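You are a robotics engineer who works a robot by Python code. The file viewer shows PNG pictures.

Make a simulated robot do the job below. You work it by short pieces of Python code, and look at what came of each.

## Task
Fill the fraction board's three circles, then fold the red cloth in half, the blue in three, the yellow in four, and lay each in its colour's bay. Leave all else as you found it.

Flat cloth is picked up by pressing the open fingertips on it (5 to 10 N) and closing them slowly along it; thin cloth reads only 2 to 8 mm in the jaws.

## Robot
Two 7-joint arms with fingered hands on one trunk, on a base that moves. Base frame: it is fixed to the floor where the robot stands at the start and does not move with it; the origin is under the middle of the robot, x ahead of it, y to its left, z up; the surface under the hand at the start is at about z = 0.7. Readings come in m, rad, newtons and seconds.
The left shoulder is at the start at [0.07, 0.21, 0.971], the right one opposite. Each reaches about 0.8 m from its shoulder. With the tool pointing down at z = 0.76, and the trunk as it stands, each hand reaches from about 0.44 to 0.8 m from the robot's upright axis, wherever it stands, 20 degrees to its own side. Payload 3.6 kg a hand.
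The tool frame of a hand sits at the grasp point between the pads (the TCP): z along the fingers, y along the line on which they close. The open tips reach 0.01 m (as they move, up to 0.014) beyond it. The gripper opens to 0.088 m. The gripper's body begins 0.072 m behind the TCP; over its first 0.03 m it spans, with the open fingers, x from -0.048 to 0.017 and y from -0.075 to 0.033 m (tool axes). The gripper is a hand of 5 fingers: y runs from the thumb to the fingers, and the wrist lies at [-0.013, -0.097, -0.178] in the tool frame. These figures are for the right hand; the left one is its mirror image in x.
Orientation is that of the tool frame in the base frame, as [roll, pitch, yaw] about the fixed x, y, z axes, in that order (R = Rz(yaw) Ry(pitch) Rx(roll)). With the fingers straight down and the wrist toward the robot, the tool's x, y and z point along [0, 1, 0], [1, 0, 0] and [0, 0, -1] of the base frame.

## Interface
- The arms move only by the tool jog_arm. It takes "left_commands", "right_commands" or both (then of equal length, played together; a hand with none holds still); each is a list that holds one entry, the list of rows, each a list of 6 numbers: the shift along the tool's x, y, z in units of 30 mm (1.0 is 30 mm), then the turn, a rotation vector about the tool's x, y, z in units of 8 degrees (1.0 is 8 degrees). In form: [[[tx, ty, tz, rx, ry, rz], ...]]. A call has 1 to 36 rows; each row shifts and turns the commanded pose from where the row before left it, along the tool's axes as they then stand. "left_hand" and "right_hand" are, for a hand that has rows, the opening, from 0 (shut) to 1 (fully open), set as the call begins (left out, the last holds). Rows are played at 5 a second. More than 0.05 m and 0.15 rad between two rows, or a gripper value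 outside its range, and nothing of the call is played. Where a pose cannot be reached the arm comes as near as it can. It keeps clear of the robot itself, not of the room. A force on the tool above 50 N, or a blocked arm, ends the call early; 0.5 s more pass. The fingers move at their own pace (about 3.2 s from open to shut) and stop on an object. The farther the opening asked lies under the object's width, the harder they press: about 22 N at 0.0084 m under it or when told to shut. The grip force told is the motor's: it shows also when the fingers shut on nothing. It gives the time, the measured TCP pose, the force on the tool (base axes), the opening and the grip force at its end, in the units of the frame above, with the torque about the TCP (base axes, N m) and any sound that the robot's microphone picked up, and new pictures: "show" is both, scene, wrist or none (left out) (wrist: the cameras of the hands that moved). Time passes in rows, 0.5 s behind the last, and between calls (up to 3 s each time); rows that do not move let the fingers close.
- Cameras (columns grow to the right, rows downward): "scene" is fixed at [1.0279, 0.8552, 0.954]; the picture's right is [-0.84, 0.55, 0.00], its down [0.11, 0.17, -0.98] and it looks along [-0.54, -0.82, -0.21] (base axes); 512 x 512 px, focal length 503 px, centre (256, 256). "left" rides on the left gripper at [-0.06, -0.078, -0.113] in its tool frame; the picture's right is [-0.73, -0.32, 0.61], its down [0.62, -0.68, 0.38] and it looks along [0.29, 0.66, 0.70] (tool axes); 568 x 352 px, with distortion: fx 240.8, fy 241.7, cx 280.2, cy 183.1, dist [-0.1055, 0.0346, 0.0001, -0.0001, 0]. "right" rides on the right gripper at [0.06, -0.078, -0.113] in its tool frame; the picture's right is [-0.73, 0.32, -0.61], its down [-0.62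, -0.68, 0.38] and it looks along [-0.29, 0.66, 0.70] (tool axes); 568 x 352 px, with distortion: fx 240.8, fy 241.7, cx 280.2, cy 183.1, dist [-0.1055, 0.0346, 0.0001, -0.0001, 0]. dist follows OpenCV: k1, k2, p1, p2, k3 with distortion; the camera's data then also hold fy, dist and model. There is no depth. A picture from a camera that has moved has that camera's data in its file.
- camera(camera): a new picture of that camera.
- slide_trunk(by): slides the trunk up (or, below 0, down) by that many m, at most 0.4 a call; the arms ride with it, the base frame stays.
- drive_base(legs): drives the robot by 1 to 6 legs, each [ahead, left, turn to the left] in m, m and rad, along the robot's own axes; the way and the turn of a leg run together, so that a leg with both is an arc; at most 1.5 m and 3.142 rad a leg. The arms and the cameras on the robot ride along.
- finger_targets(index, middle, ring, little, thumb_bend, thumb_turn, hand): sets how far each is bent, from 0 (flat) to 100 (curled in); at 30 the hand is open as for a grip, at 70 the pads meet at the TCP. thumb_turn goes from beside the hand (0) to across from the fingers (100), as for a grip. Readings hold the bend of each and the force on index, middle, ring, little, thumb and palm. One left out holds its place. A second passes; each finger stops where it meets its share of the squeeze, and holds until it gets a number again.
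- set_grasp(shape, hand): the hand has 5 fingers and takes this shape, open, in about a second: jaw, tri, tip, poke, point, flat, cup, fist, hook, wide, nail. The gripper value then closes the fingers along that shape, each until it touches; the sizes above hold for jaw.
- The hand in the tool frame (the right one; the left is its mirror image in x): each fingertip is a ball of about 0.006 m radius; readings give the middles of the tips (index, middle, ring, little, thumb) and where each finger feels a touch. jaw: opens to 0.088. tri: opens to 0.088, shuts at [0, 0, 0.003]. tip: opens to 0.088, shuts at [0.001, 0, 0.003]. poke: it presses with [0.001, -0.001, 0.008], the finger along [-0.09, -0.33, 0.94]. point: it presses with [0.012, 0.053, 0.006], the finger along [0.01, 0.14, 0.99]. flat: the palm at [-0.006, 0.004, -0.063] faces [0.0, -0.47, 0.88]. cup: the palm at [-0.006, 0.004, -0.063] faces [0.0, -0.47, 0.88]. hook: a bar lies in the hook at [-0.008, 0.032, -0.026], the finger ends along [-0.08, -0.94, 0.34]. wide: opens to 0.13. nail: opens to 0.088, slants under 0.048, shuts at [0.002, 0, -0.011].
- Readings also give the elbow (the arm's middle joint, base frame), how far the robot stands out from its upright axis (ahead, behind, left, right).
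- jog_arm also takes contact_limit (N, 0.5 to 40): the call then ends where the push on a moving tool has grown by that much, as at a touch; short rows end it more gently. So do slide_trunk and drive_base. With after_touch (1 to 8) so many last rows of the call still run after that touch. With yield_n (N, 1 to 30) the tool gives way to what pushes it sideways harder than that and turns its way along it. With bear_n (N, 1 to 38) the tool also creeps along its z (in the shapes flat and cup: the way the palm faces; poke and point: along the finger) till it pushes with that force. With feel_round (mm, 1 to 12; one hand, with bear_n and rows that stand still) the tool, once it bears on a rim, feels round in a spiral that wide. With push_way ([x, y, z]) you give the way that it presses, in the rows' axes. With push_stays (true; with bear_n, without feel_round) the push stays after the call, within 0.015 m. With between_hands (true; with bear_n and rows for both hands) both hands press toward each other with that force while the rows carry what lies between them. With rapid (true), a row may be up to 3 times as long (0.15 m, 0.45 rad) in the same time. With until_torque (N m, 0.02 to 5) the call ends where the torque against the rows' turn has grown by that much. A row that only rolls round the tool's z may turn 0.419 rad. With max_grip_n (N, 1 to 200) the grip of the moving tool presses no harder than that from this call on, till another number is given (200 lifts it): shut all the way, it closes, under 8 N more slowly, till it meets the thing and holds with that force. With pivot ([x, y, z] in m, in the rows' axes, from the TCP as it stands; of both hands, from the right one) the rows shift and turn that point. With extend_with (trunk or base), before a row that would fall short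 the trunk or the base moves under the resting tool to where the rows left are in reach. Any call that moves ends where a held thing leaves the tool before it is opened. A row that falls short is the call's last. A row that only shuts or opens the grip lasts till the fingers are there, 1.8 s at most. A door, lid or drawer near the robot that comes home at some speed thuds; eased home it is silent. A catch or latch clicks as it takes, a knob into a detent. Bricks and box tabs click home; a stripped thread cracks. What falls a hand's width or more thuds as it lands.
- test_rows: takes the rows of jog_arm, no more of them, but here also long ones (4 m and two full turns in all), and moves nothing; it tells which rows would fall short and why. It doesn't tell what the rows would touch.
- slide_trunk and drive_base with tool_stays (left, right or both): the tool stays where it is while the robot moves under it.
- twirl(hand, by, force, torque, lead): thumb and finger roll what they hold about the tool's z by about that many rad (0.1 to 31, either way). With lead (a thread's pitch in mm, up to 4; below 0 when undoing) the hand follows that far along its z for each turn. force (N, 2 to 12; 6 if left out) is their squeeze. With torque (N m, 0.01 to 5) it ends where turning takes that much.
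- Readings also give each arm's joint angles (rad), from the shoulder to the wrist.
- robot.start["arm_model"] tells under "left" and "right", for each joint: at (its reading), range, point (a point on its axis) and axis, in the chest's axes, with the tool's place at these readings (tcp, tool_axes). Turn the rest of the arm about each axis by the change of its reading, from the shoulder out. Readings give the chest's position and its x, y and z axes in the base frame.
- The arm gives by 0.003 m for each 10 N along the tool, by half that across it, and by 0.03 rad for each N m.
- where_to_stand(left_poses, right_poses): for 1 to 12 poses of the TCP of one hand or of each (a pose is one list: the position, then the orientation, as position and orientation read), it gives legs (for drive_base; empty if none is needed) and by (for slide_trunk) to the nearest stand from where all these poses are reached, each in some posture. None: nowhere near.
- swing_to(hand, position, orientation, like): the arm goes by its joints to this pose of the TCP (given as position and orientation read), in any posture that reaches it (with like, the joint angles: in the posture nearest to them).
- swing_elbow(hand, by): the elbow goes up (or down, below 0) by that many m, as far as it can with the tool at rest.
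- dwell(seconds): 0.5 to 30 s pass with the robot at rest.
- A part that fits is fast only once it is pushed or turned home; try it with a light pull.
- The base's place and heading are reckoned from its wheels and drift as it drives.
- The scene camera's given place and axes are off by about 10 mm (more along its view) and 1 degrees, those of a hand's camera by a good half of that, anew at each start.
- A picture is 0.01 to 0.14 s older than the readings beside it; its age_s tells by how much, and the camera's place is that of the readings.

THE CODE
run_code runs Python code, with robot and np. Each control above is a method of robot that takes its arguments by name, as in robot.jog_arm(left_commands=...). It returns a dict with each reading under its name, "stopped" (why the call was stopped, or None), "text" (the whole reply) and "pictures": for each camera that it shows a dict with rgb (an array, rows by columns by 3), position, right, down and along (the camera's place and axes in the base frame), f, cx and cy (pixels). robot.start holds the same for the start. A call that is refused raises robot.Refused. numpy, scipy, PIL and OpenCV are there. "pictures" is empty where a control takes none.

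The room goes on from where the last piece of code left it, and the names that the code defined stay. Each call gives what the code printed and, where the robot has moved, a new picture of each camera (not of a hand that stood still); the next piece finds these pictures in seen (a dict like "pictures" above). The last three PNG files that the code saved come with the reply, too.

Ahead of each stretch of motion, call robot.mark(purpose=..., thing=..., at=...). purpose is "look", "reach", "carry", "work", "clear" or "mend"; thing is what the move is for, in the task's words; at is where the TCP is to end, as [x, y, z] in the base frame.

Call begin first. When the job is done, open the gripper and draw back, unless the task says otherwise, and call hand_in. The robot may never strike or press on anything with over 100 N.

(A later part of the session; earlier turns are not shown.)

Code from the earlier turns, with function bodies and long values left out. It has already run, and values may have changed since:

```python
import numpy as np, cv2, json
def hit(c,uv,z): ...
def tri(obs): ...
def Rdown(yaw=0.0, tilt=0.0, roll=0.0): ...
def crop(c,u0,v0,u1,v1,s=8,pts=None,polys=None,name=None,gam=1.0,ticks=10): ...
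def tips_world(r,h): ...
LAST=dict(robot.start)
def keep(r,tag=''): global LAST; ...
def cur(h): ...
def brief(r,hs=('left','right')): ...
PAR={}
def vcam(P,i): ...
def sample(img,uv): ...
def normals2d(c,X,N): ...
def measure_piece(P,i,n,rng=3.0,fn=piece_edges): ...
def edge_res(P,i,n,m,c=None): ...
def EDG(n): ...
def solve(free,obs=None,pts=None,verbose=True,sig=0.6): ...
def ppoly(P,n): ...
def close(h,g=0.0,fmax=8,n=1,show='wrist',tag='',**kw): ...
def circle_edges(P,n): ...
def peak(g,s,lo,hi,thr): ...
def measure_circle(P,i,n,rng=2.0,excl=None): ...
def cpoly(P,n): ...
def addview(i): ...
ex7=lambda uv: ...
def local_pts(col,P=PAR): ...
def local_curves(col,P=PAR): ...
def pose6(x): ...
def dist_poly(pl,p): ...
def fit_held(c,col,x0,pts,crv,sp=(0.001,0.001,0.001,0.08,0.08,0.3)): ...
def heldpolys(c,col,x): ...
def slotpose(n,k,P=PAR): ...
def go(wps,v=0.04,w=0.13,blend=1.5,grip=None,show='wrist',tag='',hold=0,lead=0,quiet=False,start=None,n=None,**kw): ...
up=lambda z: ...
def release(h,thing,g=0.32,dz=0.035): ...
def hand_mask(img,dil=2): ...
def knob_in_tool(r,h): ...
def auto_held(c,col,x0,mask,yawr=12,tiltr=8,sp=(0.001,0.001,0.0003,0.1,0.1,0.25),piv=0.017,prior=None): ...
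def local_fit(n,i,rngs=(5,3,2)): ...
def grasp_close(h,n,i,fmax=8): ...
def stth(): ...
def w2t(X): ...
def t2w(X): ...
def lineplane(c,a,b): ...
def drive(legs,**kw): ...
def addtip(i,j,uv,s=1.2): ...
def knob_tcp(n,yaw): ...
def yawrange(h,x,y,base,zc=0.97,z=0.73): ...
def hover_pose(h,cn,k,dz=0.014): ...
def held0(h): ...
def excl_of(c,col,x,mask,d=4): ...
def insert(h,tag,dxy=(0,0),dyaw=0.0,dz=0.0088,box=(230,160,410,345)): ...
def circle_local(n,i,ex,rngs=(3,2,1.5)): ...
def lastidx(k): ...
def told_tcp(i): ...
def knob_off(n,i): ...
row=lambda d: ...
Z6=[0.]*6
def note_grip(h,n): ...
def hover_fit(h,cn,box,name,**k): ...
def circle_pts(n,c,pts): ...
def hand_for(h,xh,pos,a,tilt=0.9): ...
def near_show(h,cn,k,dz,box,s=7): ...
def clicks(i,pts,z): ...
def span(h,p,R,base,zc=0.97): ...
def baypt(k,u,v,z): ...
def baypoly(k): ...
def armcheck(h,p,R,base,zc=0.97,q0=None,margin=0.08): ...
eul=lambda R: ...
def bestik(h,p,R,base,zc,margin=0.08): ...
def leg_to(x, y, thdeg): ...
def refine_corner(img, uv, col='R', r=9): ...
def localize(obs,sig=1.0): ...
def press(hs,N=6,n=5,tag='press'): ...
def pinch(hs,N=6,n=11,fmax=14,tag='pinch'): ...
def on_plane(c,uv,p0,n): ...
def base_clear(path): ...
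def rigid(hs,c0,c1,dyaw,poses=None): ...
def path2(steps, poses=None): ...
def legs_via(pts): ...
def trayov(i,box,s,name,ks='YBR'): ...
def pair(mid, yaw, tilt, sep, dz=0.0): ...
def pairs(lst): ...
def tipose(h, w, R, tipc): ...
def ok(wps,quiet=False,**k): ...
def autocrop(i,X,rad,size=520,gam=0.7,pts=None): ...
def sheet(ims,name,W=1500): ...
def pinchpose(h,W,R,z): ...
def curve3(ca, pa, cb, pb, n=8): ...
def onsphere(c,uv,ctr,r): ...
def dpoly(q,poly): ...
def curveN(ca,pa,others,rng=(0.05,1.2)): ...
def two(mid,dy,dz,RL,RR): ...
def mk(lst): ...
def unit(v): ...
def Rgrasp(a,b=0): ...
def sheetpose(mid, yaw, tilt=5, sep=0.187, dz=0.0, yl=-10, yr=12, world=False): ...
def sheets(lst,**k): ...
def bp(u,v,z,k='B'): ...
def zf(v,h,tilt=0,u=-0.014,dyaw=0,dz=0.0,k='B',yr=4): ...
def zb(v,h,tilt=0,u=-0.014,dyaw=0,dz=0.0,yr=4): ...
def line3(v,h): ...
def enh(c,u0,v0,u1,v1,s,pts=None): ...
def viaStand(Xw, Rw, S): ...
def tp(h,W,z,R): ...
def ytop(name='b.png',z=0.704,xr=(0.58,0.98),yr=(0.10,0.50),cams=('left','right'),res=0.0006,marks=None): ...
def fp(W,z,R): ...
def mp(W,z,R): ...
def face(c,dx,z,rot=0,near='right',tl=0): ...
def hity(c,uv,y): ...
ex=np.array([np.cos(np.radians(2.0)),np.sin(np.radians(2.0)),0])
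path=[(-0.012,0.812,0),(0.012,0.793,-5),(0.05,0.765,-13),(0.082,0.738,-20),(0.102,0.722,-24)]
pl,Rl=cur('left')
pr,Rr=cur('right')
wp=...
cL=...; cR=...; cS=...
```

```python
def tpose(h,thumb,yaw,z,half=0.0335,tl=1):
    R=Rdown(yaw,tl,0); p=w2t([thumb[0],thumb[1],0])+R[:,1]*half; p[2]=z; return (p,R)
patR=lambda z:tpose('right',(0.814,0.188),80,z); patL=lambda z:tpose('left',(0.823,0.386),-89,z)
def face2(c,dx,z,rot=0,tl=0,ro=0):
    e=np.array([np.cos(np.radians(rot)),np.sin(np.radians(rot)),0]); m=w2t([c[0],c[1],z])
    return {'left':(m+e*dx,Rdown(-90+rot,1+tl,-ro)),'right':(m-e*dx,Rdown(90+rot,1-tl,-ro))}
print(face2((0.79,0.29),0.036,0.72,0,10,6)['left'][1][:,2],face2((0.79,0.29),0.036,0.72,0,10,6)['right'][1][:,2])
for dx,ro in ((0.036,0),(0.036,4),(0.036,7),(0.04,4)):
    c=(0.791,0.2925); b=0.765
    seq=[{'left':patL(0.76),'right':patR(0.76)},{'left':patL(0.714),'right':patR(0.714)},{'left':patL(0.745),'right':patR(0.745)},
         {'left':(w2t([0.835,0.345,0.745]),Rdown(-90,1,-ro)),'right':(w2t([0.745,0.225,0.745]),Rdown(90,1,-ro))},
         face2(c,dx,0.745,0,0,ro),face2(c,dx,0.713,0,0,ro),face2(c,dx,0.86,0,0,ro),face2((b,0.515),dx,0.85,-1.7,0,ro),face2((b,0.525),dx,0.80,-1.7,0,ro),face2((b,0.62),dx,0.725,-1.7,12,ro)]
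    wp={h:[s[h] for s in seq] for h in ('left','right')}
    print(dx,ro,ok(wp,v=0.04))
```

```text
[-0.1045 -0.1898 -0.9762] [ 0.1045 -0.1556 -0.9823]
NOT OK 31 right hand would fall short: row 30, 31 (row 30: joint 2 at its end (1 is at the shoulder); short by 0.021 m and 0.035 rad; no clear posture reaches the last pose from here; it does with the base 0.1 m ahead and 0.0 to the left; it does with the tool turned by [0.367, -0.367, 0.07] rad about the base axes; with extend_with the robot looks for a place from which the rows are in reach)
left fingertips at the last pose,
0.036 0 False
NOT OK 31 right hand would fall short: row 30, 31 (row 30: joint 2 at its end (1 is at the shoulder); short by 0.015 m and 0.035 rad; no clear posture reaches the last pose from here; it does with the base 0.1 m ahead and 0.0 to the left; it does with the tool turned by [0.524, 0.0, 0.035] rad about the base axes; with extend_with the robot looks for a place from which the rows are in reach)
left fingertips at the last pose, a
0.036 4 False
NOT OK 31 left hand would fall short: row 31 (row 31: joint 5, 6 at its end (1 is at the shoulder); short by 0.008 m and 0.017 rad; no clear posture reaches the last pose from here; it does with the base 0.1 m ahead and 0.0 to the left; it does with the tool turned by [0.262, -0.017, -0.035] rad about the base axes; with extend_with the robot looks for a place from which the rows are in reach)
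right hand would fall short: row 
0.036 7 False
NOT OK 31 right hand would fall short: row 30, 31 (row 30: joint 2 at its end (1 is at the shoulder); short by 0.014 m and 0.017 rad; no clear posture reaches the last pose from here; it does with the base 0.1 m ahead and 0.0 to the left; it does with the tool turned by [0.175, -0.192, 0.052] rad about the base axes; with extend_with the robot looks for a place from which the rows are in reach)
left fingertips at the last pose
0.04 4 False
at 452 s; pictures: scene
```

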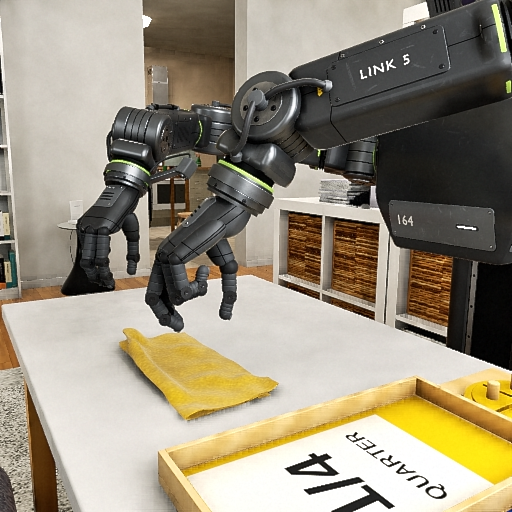

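```python
dx,ro=0.036,3; c=(0.791,0.2925)
pre=[{'left':patL(0.76),'right':patR(0.76)},{'left':(w2t([0.835,0.345,0.745]),Rdown(-90,1,-ro)),'right':(w2t([0.745,0.225,0.745]),Rdown(90,1,-ro))},face2(c,dx,0.745,0,0,ro),face2(c,dx,0.713,0,0,ro),face2(c,dx,0.86,0,0,ro)]
for b in (0.72,0.765,0.80):
  for nm,tail in (('+y',[((b,0.515),0.85,0),((b,0.525),0.80,0),((b,0.615),0.725,8)]),('-y',[((b,0.65),0.85,0),((b,0.64),0.80,0),((b,0.55),0.725,-12)])):
    seq=pre+[face2(cc,dx,z,-1.7,t,ro) for cc,z,t in tail]
    wp={h:[s[h] for s in seq] for h in ('left','right')}
    print(b,nm,ok(wp,v=0.04,quiet=True))
for base in [(0.24,0.33,0),(0.24,0.43,0),(0.29,0.42,0),(0.29,0.40,10),(0.24,0.50,0),(0.28,0.48,-10)]:
    out=[]
    for cc,z,t in [((0.765,0.52),0.85,0),((0.765,0.615),0.725,12)]:
        f=face2(cc,dx,z,-1.7,t,ro)
        for h in ('left','right'):
            q,e,W=armcheck(h,t2w(f[h][0]),f[h][1],base,0.97,np.array(LAST[h+'_joint angles']))
            out.append('%s e=%.3f elbow=%s'%(h[0],e,np.round(W[3],2)))
    print(base,' | '.join(out))
```

```text
0.72 +y True
0.72 -y True
0.765 +y False
0.765 -y False
0.8 +y False
0.8 -y False
(0.24, 0.33, 0) l e=0.000 elbow=[0.55 0.72 1.03] | r e=0.000 elbow=[0.61 0.15 1.01] | l e=0.007 elbow=[0.54 0.74 0.97] | r e=0.075 elbow=[0.59 0.24 0.95]
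(0.24, 0.43, 0) l e=0.000 elbow=[0.58 0.78 1.  ] | r e=0.000 elbow=[0.61 0.16 1.01] | l e=0.000 elbow=[0.55 0.83 0.92] | r e=0.000 elbow=[0.61 0.29 0.96]
(0.29, 0.42, 0) l e=0.000 elbow=[0.6  0.81 1.01] | r e=0.000 elbow=[0.65 0.14 1.02] | l e=0.000 elbow=[0.56 0.86 0.93] | r e=0.000 elbow=[0.66 0.28 0.97]
(0.29, 0.4, 10) l e=0.000 elbow=[0.58 0.78 1.  ] | r e=0.000 elbow=[0.69 0.13 1.03] | l e=0.000 elbow=[0.55 0.82 0.92] | r e=0.000 elbow=[0.69 0.27 0.98]
(0.24, 0.5, 0) l e=0.000 elbow=[0.6 0.8 1. ] | r e=0.000 elbow=[0.59 0.17 1.01] | l e=0.000 elbow=[0.56 0.87 0.92] | r e=0.000 elbow=[0.62 0.29 0.97]
(0.28, 0.48, -10) l e=0.000 elbow=[0.64 0.84 1.01] | r e=0.000 elbow=[0.6  0.16 1.01] | l e=0.000 elbow=[0.59 0.9  0.95] | r e=0.000 elbow=[0.62 0.29 0.96]
at 452 s; pictures: scene
```

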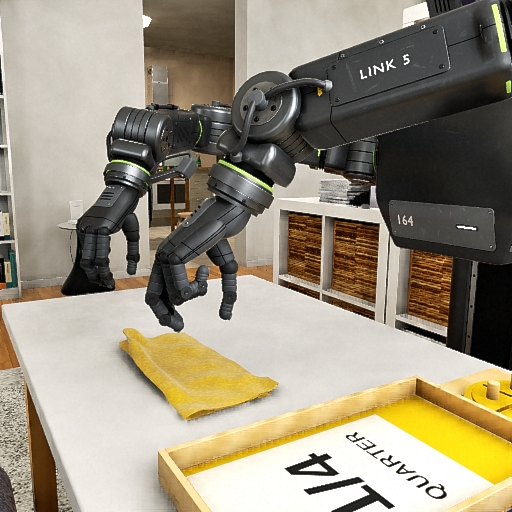

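```python
wp={'left':[patL(0.765),patL(0.738),patL(0.717)],'right':[patR(0.765),patR(0.738),patR(0.717)]}
robot.mark(purpose='work',thing='yellow cloth',at=list(patR(0.713)[0]))
if ok(wp,v=[0.02,0.012,0.007]):
    r=go(wp,v=[0.02,0.012,0.007],grip={'left':0.62,'right':0.62},show=None,tag='pat')
    r=keep(robot.jog_arm(left_commands=[[Z6]*6],right_commands=[[Z6]*6],bear_n=7,show='both'),'pat'); brief(r)
    for h in ('left','right'): print(h,t2w(tips_world(LAST,h)[[0,1,4]]))
    cL,cR,cS=[vcam(PAR,lastidx(k)) for k in ('left','right','scene')]
    sheet([crop(cS,90,300,300,430,7,gam=1.1)],'a.png',1400)
```

```text
t=455.4 stopped=None
 left p=[0.8165 0.3526 0.7173] yaw=-89.0 zax=[ 0.    -0.016 -1.   ] F=[1.  0.8 0.7] w=0.0525 gf=0.0 ff=[0.1, 0.0, 0.1, 0.1, 0.1, 0.1]
 right p=[0.8123 0.221  0.7176] yaw=80.1 zax=[ 0.003  0.019 -1.   ] F=[-0.5  0.2  0.3] w=0.0529 gf=0.1 ff=[0.0, 0.0, 0.1, 0.1, 0.1, 0.0]
  | left joints allow a turn about the tool's z of: [0.524, -0.698]
  | right joints allow a turn about the tool's z of: [2.967, -0.524]
t=456.8 stopped=None
 left p=[0.8163 0.3527 0.711 ] yaw=-89.0 zax=[ 0.    -0.013 -1.   ] F=[1.1 0.4 6.3] w=0.0525 gf=0.0 ff=[0.0, 0.2, 0.2, 0.0, 0.1, 0.0]
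 right p=[0.8117 0.2215 0.711 ] yaw=80.1 zax=[ 0.004  0.013 -1.   ] F=[-0.8  0.1  7.3] w=0.0533 gf=0.1 ff=[0.0, 0.0, 0.0, 0.1, 0.1, 0.0]
  | left joints allow a turn about the tool's z of: [0.524, -0.524]
  | right joints allow a turn about the tool's z of: [2.967, -0.698]
left [[0.8169 0.3194 0.7081]
 [0.8309 0.3203 0.7079]
 [0.8233 0.3867 0.7094]]
right [[0.8172 0.2554 0.7092]
 [0.8319 0.2535 0.7081]
 [0.8139 0.1874 0.7085]]
at 457 s; pictures: scene, right, left, a.png
```

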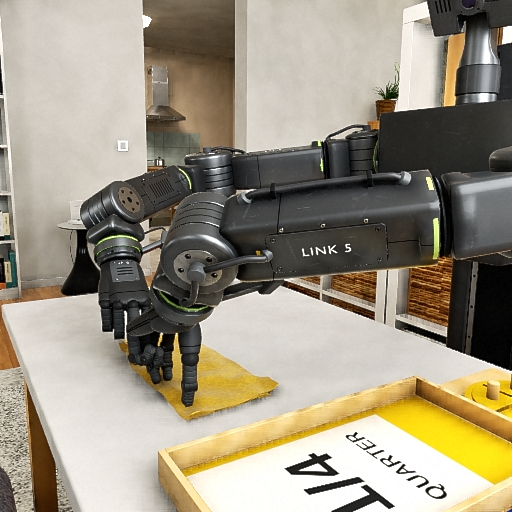

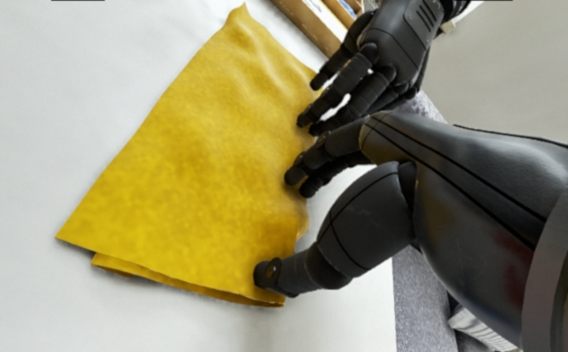

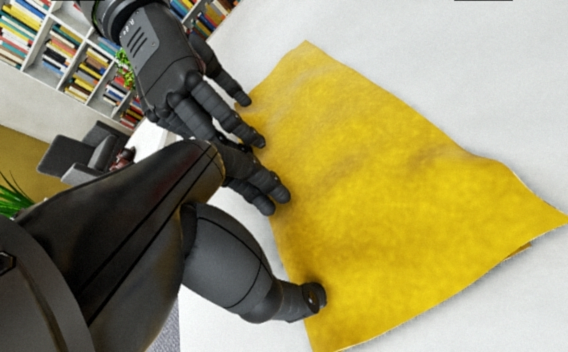

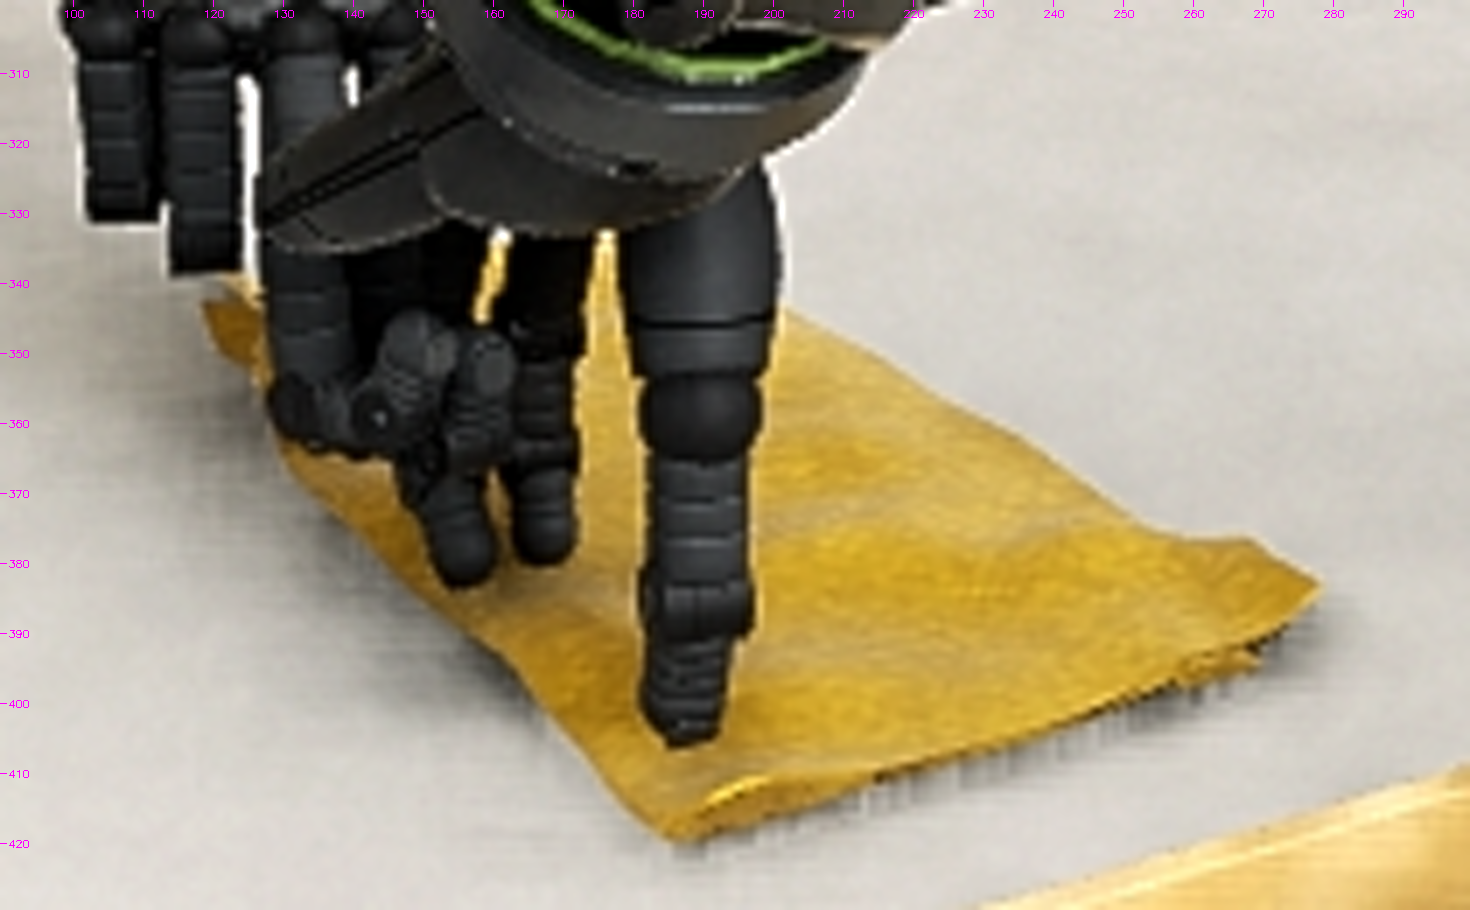

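```python
c=(0.7915,0.292); dx=0.034; ro=4
pl,Rl=cur('left'); pr,Rr=cur('right')
f=face2(c,dx,0.745,1.0,0,ro)
wp={'left':[(pl+up(0.028),Rl),(w2t([0.832,0.34,0.745]),f['left'][1]),f['left']],'right':[(pr+up(0.028),Rr),(w2t([0.755,0.232,0.745]),f['right'][1]),f['right']]}
f2=face2(c,dx,0.712,1.0,0,ro)
robot.mark(purpose='reach',thing='yellow cloth',at=list(f2['right'][0]))
if ok({h:wp[h]+[f2[h]] for h in wp},v=[0.012,0.02,0.015,0.01]):
    r=go(wp,v=[0.012,0.02,0.015],show='both',tag='overMid2')
    cL,cR,cS=[vcam(PAR,lastidx(k)) for k in ('left','right','scene')]
    sheet([crop(cS,90,300,300,430,7,gam=1.1)],'a.png',1400)
    ytop(cams=('left','right'),z=0.705,xr=(0.68,0.90),yr=(0.14,0.45),res=0.0004)
    for h in ('left','right'): print(h,t2w(tips_world(LAST,h)[[0,1,4]]))
```

```text
t=460.6 stopped=None
 left p=[0.818 0.293 0.742] yaw=-89.0 zax=[-0.072 -0.023 -0.997] F=[1.5 1.2 0.5] w=0.0525 gf=0.1 ff=[0.0, 0.0, 0.0, 0.0, 0.0, 0.0]
 right p=[0.7501 0.2906 0.7428] yaw=91.1 zax=[ 0.066  0.019 -0.998] F=[-0.3 -0.2 -0.8] w=0.0555 gf=0.0 ff=[0.0, 0.0, 0.0, 0.0, 0.0, 0.0]
  | left joints allow a turn about the tool's z of: [0.349, -1.222]
  | right joints allow a turn about the tool's z of: [2.967, -1.047]
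left [[0.8187 0.2597 0.74  ]
 [0.8326 0.2606 0.7387]
 [0.8251 0.327  0.74  ]]
right [[0.749  0.3231 0.7407]
 [0.7638 0.3241 0.7404]
 [0.7579 0.2568 0.7392]]
at 461 s; pictures: scene, right, left, a.png, b.png
```

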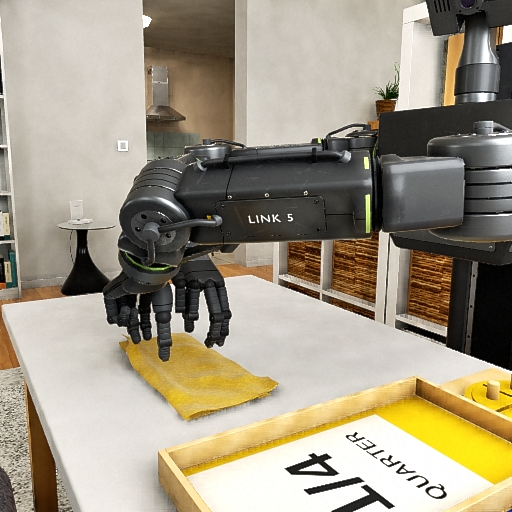

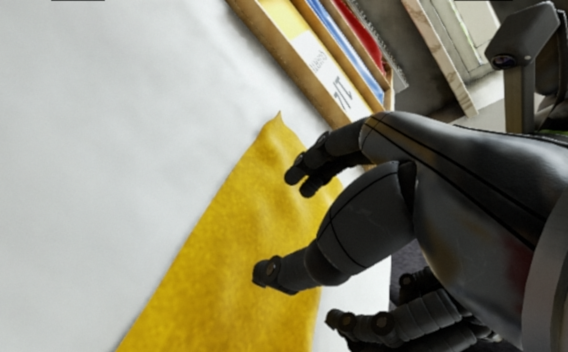

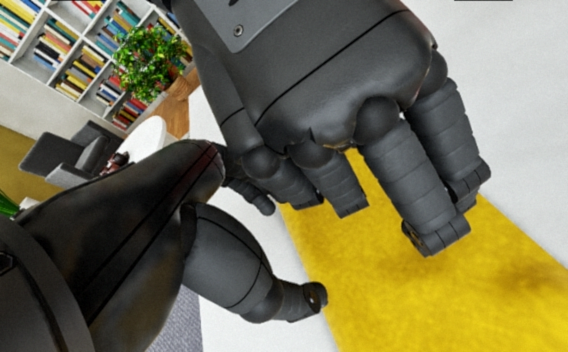

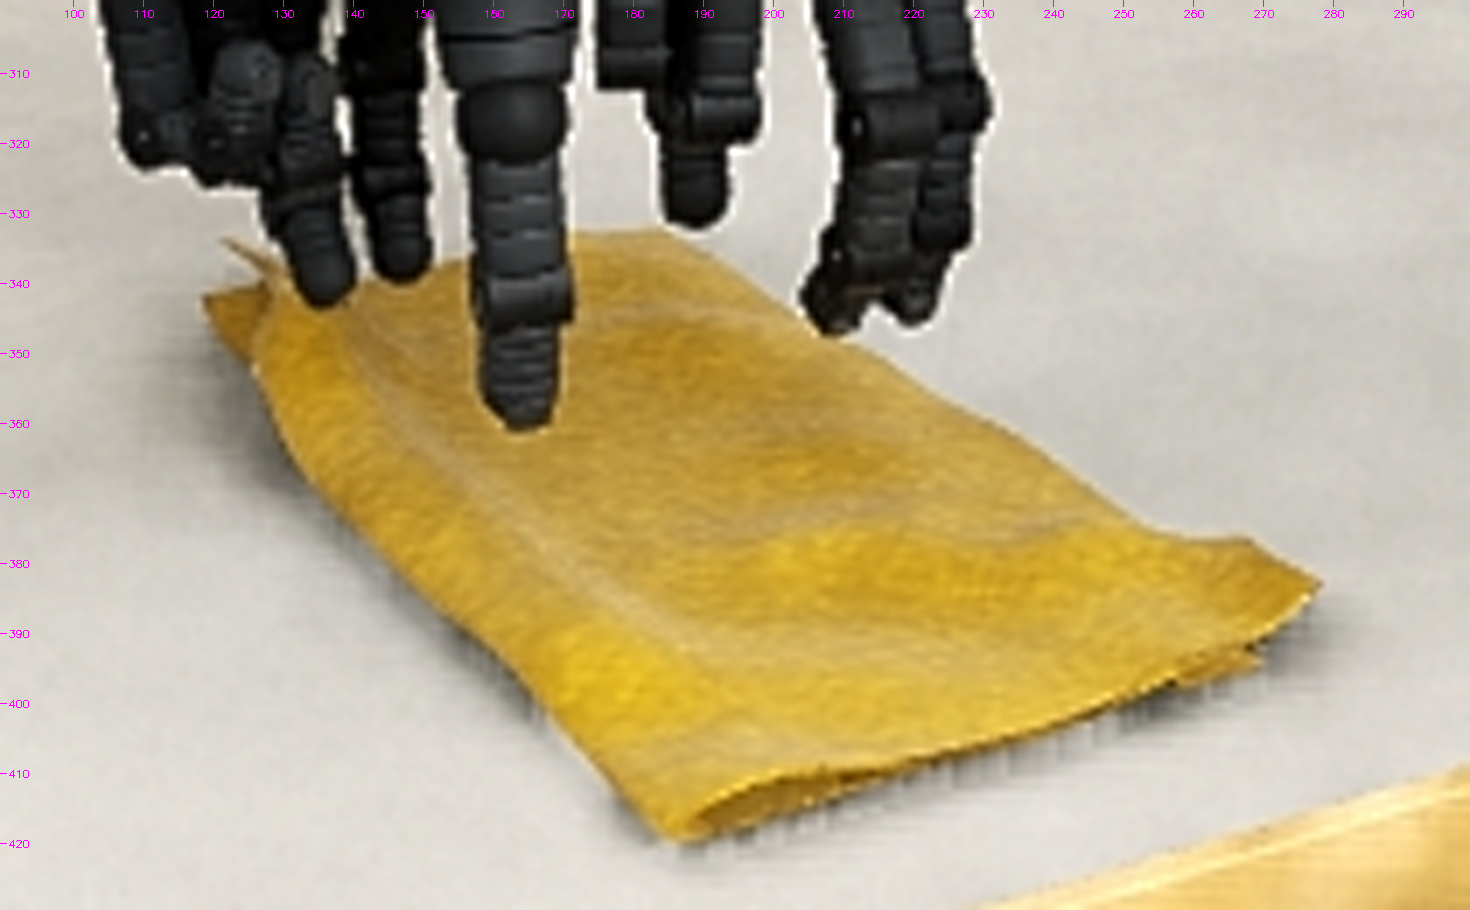

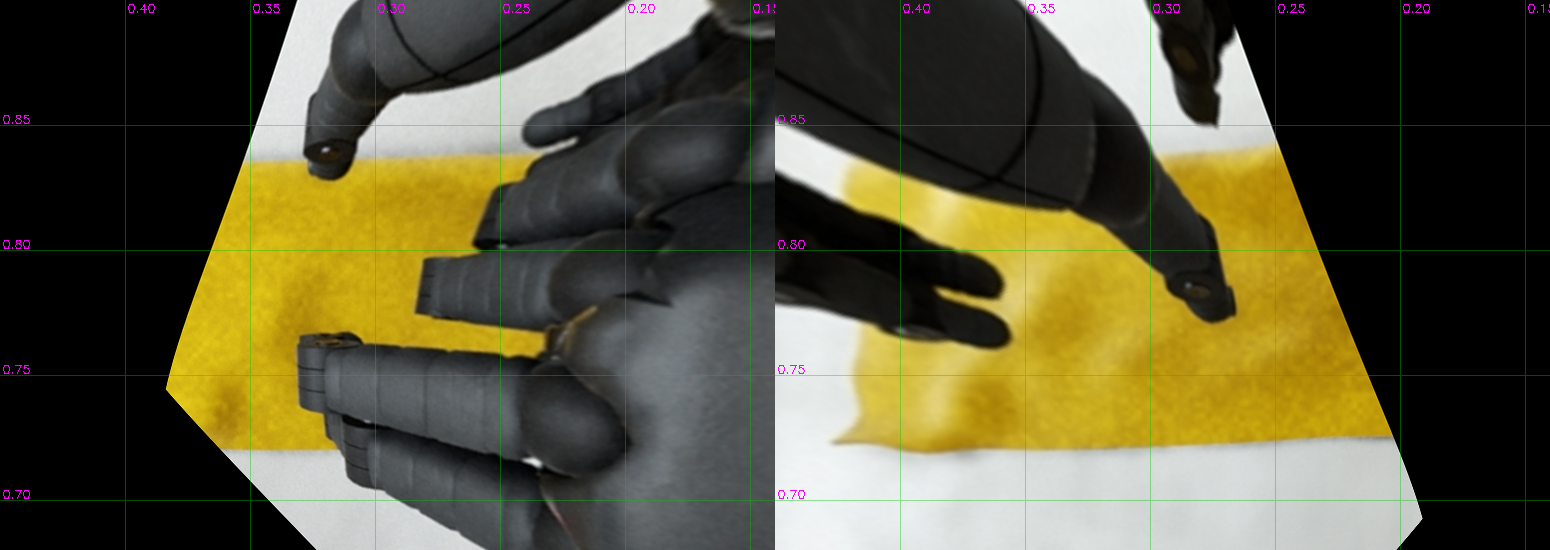

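```python
pl,Rl=cur('left'); pr,Rr=cur('right')
pL=np.array([pl[0]-0.001,pl[1],0.7145]); pR=np.array([pr[0]+0.001,pr[1]+0.001,0.7145])
robot.mark(purpose='reach',thing='yellow cloth',at=list(pR))
wp={'left':[(pL,Rl)],'right':[(pR,Rr)]}
if ok(wp,v=0.008):
    r=go(wp,v=0.008,show=None,tag='onMid2',quiet=True)
    r=press(['left','right'],6)
    for h in ('left','right'): print(h,t2w(tips_world(LAST,h)[[0,1,4]]))
    r=pinch(['left','right'],6,n=12,fmax=12)
    for h in ('left','right'): print(h,t2w(tips_world(LAST,h)[[0,1,4]]))
    cL,cR,cS=[vcam(PAR,lastidx(k)) for k in ('left','right','scene')]
    sheet([crop(cS,100,300,300,420,7,gam=1.1)],'a.png',1400)
    sheet([crop(cL,250,170,560,352,3,gam=0.8),crop(cR,130,150,400,352,3,gam=0.8)],'b.png',1800)
```

```text
t=464.1 stopped=None
 left p=[0.8166 0.2928 0.7114] yaw=-89.0 zax=[-0.07  -0.017 -0.997] F=[1.1 0.7 7.9] w=0.0559 gf=0.1 ff=[0.0, 0.0, 0.0, 0.0, 0.1, 0.1]
 right p=[0.7514 0.2914 0.7115] yaw=91.1 zax=[ 0.068  0.021 -0.997] F=[-1.4 -1.3  5.9] w=0.0551 gf=0.1 ff=[0.0, 0.0, 0.1, 0.0, 0.0, 0.1]
  | left joints allow a turn about the tool's z of: [0.349, -1.222]
  | right joints allow a turn about the tool's z of: [2.967, -1.047]
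left [[0.8173 0.2595 0.7091]
 [0.8312 0.2604 0.708 ]
 [0.8233 0.3267 0.7078]]
right [[0.7507 0.3236 0.7071]
 [0.7651 0.3249 0.7092]
 [0.76   0.2574 0.709 ]]
t=469.2 stopped=None
 left p=[0.8164 0.2929 0.7121] yaw=-89.0 zax=[-0.07  -0.024 -0.997] F=[1.4 0.3 6.3] w=0.0000 gf=11.9 ff=[0.1, 0.0, 0.1, 0.0, 0.0, 0.0]
 right p=[0.7515 0.292  0.712 ] yaw=91.1 zax=[ 0.07   0.021 -0.997] F=[-0.4  1.3  6.5] w=0.0000 gf=11.7 ff=[0.0, 0.0, 0.0, 0.1, 0.0, 0.0]
  | left joints allow a turn about the tool's z of: [0.349, -1.222]
  | right joints allow a turn about the tool's z of: [2.967, -1.047]
left [[-0.0094, -0.002, 0.0029], [0.0068, -0.0026, 0.0028], [0.0211, -0.0044, -0.0553], [0.0303, -0.005, -0.0585], [-0.0003, -0.0125, 0.0029]]
right [[0.0052, 0.001, 0.0033], [-0.0071, 0.0008, 0.0049], [-0.0207, -0.0043, -0.0556], [-0.0298, -0.0047, -0.0589], [-0.0006, -0.0133, 0.0028]]
left [[0.8143 0.2947 0.7098]
 [0.8305 0.2956 0.7088]
 [0.8231 0.3054 0.7089]]
right [[0.7541 0.2928 0.7084]
 [0.7664 0.2929 0.7076]
 [0.7602 0.2786 0.709 ]]
at 469 s; pictures: scene, right, left, a.png, b.png
```

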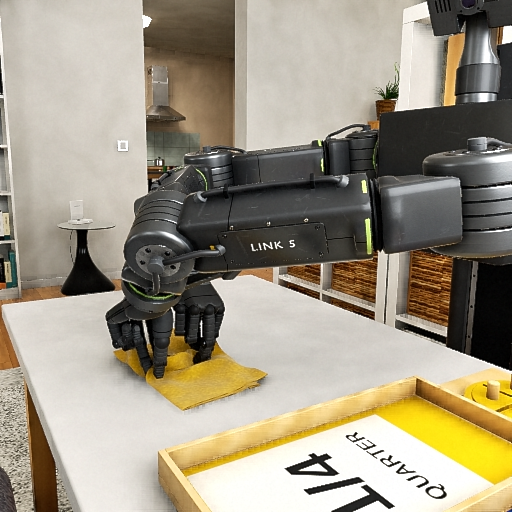

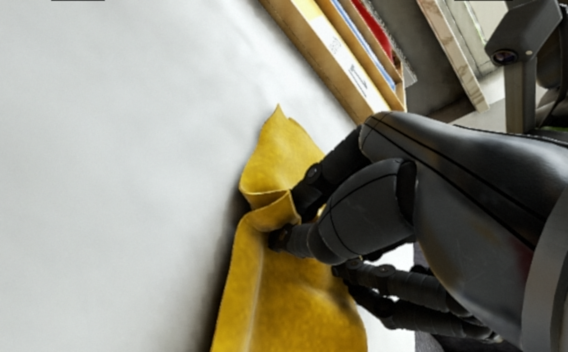

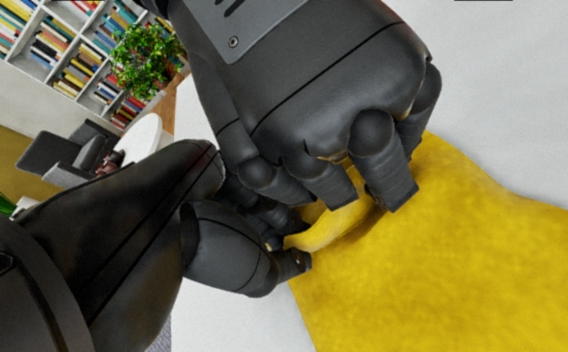

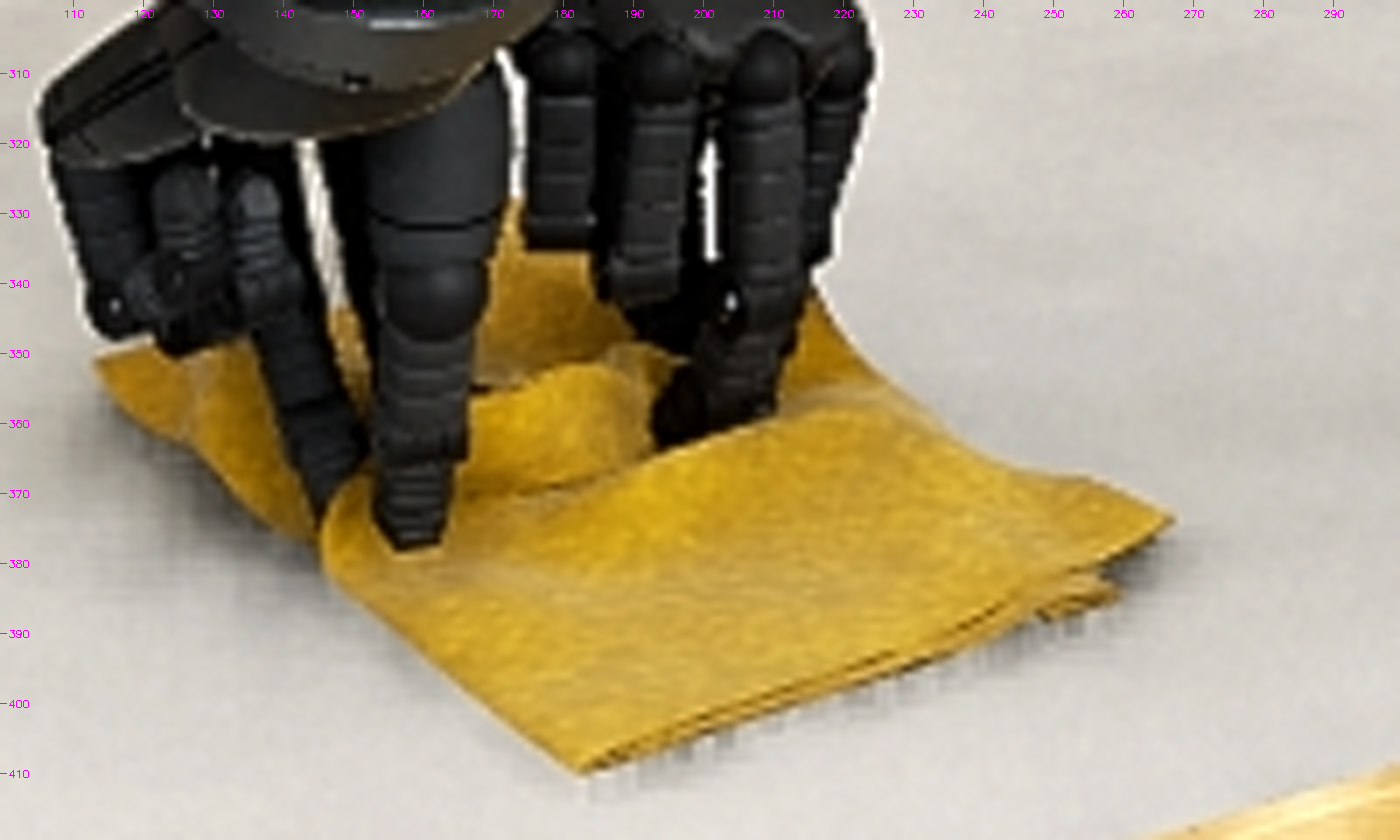

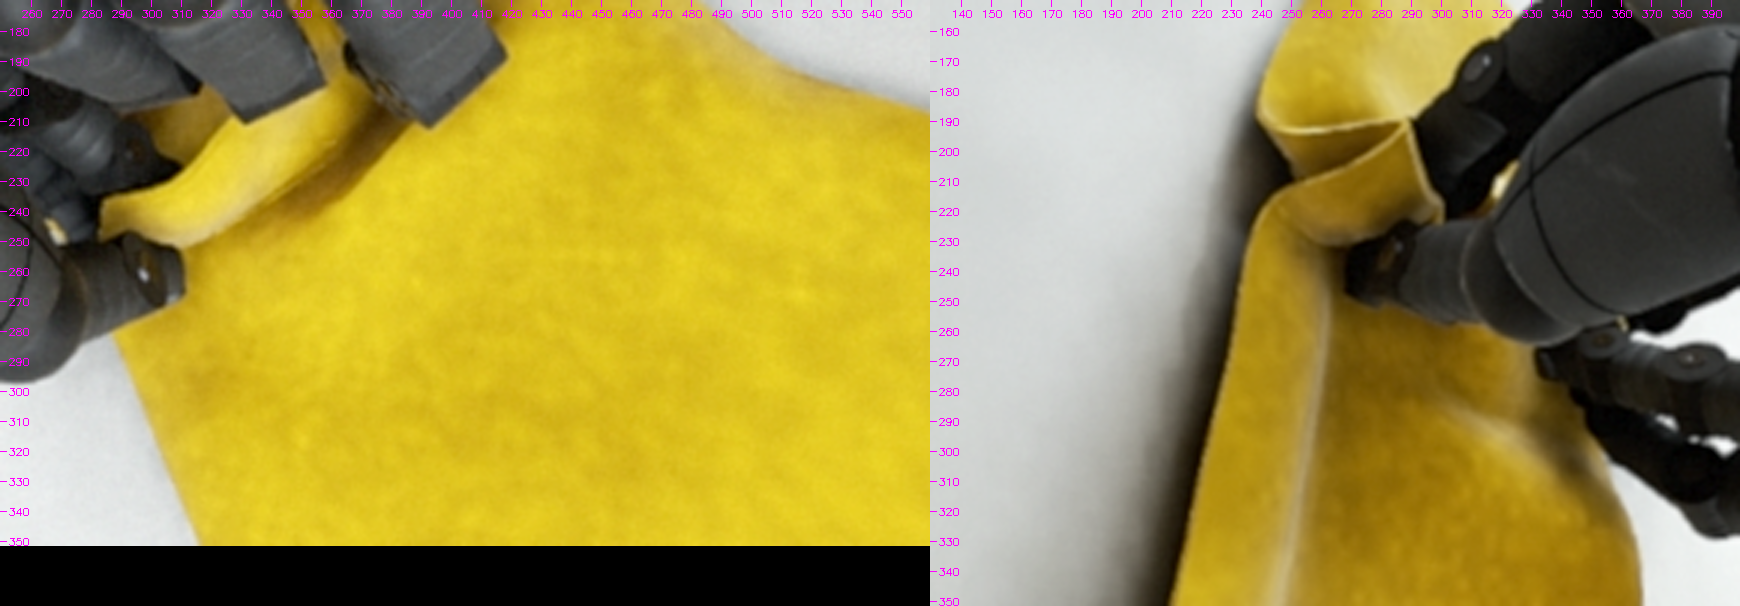

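```python
pl,Rl=cur('left'); pr,Rr=cur('right')
robot.mark(purpose='work',thing='yellow cloth',at=list(pr+up(0.05)))
wp={'left':[(pl+[0,-0.006,0.05],Rl)],'right':[(pr+[0,0.006,0.05],Rr)]}
if ok(wp,v=0.009):
    r=go(wp,v=0.009,show='both',tag='lift2')
    cL,cR,cS=[vcam(PAR,lastidx(k)) for k in ('left','right','scene')]
    sheet([crop(cS,100,280,300,410,7,gam=1.0)],'a.png',1400)
    sheet([crop(cL,250,170,560,352,3,gam=0.8),crop(cR,130,150,400,352,3,gam=0.7)],'b.png',1800)
```

```text
t=471.3 stopped=None
 left p=[0.8171 0.2872 0.7591] yaw=-89.0 zax=[-0.072 -0.022 -0.997] F=[ 0.9  0.5 -0.1] w=0.0000 gf=12.2 ff=[0.0, 0.0, 0.1, 0.0, 0.0, 0.0]
 right p=[0.7517 0.2971 0.759 ] yaw=91.1 zax=[ 0.066  0.019 -0.998] F=[-0.6  0.  -0.8] w=0.0000 gf=12.3 ff=[0.0, 0.1, 0.0, 0.0, 0.0, 0.0]
  | left joints allow a turn about the tool's z of: [0.349, -1.222]
  | right joints allow a turn about the tool's z of: [2.793, -1.047]
at 471 s; pictures: scene, right, left, a.png, b.png
```

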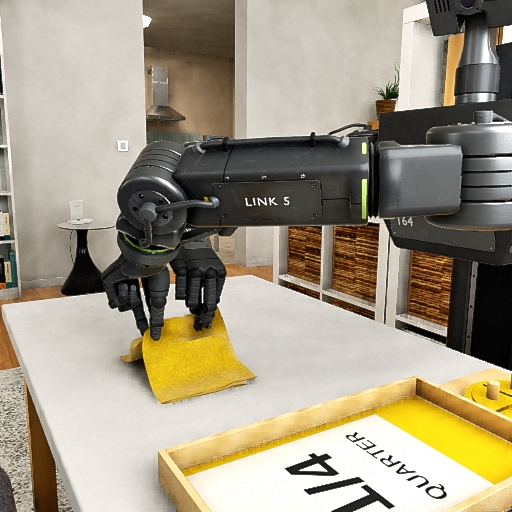

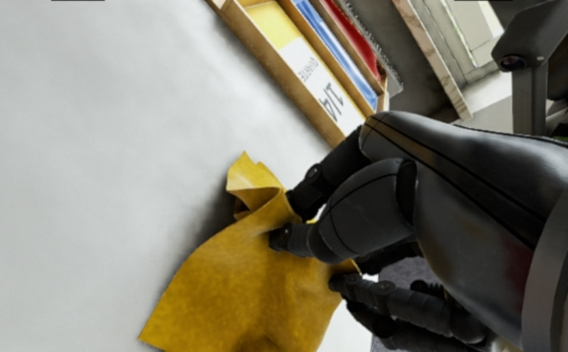

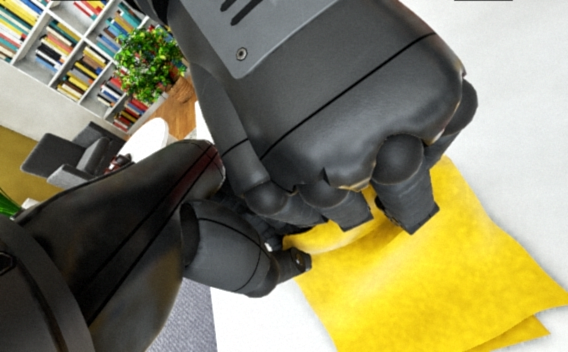

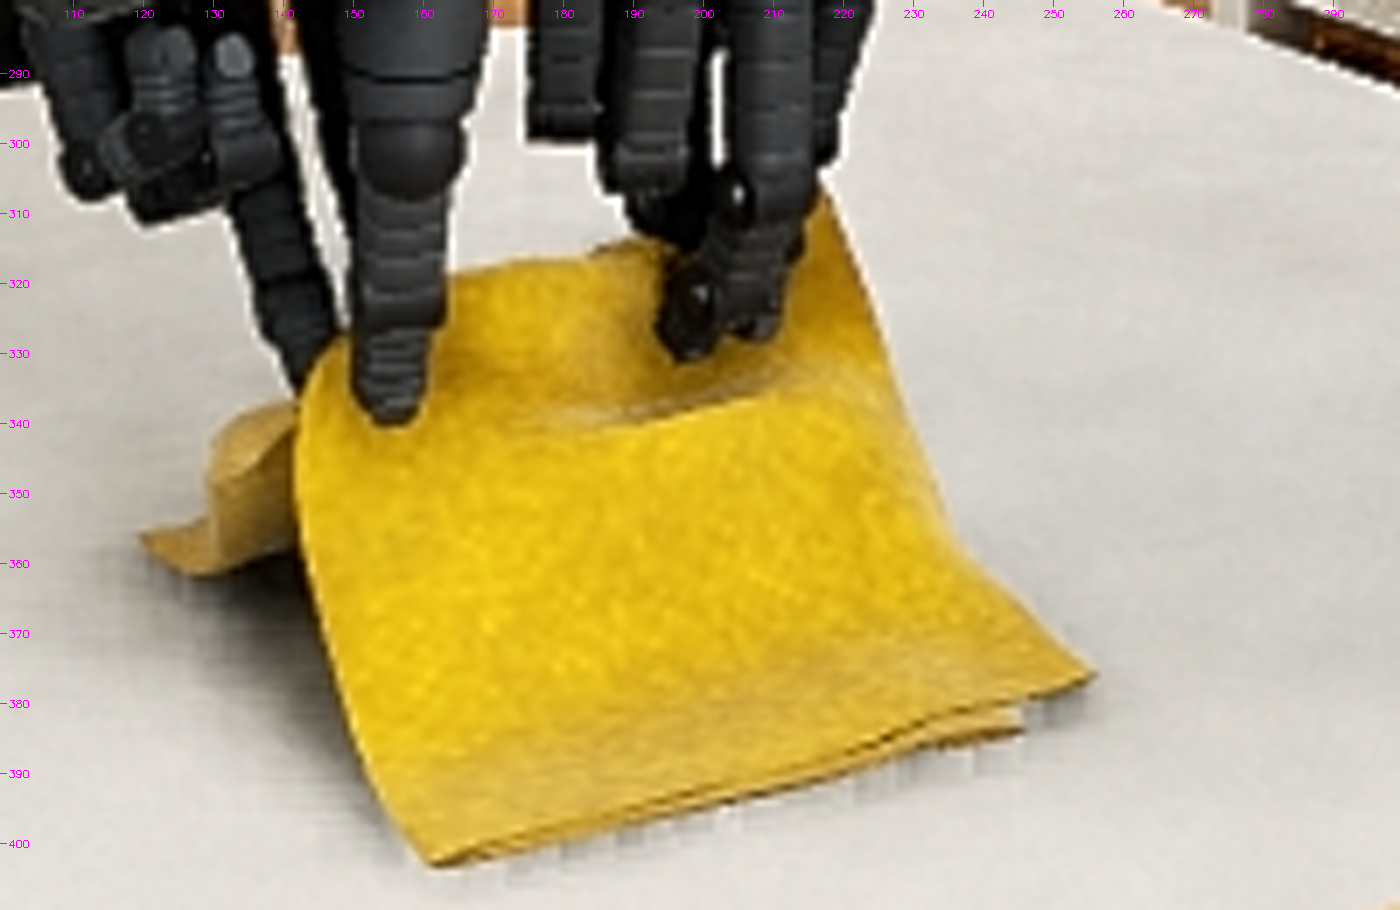

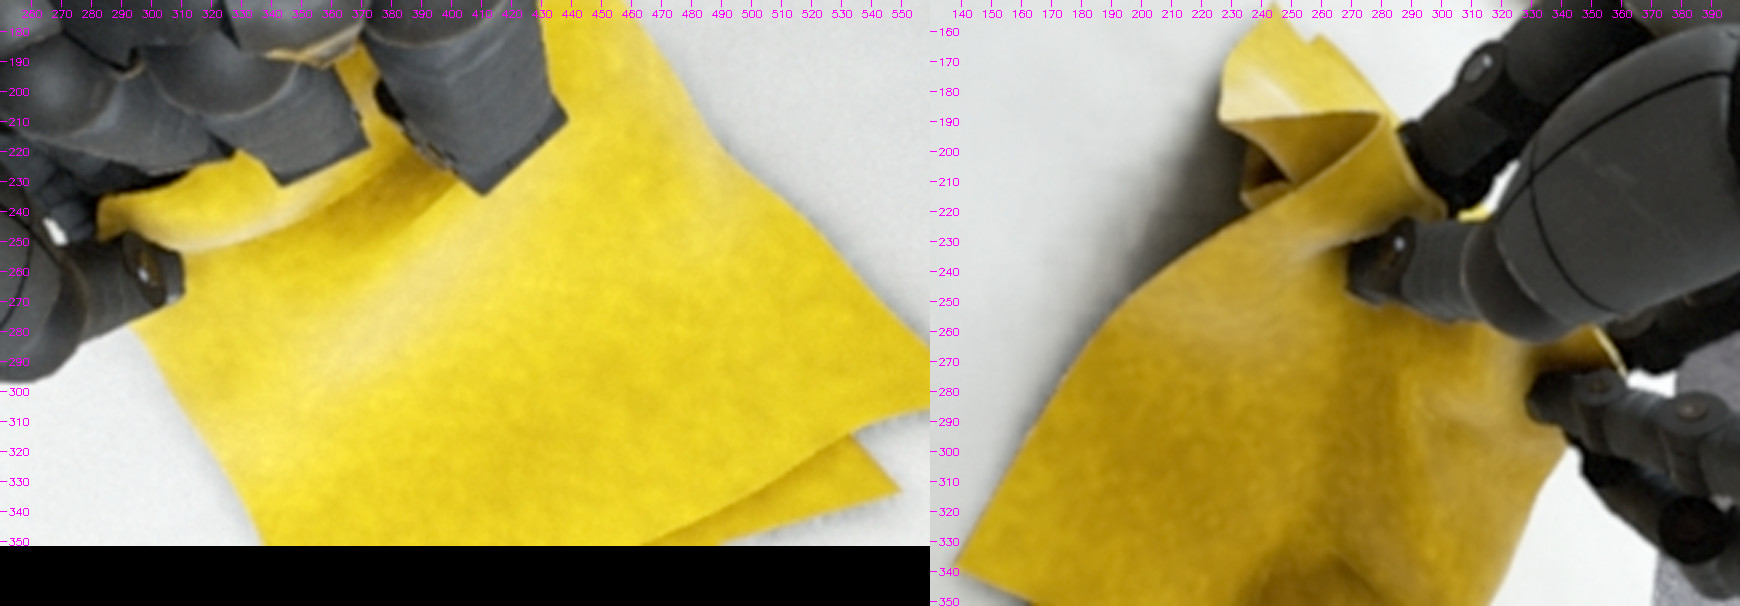

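```python
pl,Rl=cur('left'); pr,Rr=cur('right')
robot.mark(purpose='work',thing='yellow cloth',at=[pr[0],pr[1],0.86])
wp={'left':[(np.array([pl[0],pl[1],0.862]),Rl)],'right':[(np.array([pr[0],pr[1],0.862]),Rr)]}
if ok(wp,v=0.014):
    r=go(wp,v=0.014,show='both',tag='hangY2',hold=1)
    cL,cR,cS=[vcam(PAR,lastidx(k)) for k in ('left','right','scene')]
    sheet([crop(cS,110,200,270,350,7,gam=1.0)],'a.png',1400)
    sheet([crop(cL,250,170,560,352,3,gam=0.8),crop(cR,130,150,400,352,3,gam=0.7)],'b.png',1800)
```

```text
t=473.7 stopped=None
 left p=[0.8169 0.287  0.8623] yaw=-89.0 zax=[-0.072 -0.024 -0.997] F=[0.4 0.6 0. ] w=0.0000 gf=11.6 ff=[0.0, 0.0, 0.1, 0.0, 0.0, 0.1]
 right p=[0.7517 0.2969 0.8611] yaw=91.1 zax=[ 0.066  0.019 -0.998] F=[-0.4 -0.5 -1.1] w=0.0000 gf=11.9 ff=[0.0, 0.0, 0.1, 0.1, 0.0, 0.0]
  | left joints allow a turn about the tool's z of: [0.175, -1.222]
  | right joints allow a turn about the tool's z of: [2.618, -0.698]
at 474 s; pictures: scene, right, left, a.png, b.png
```

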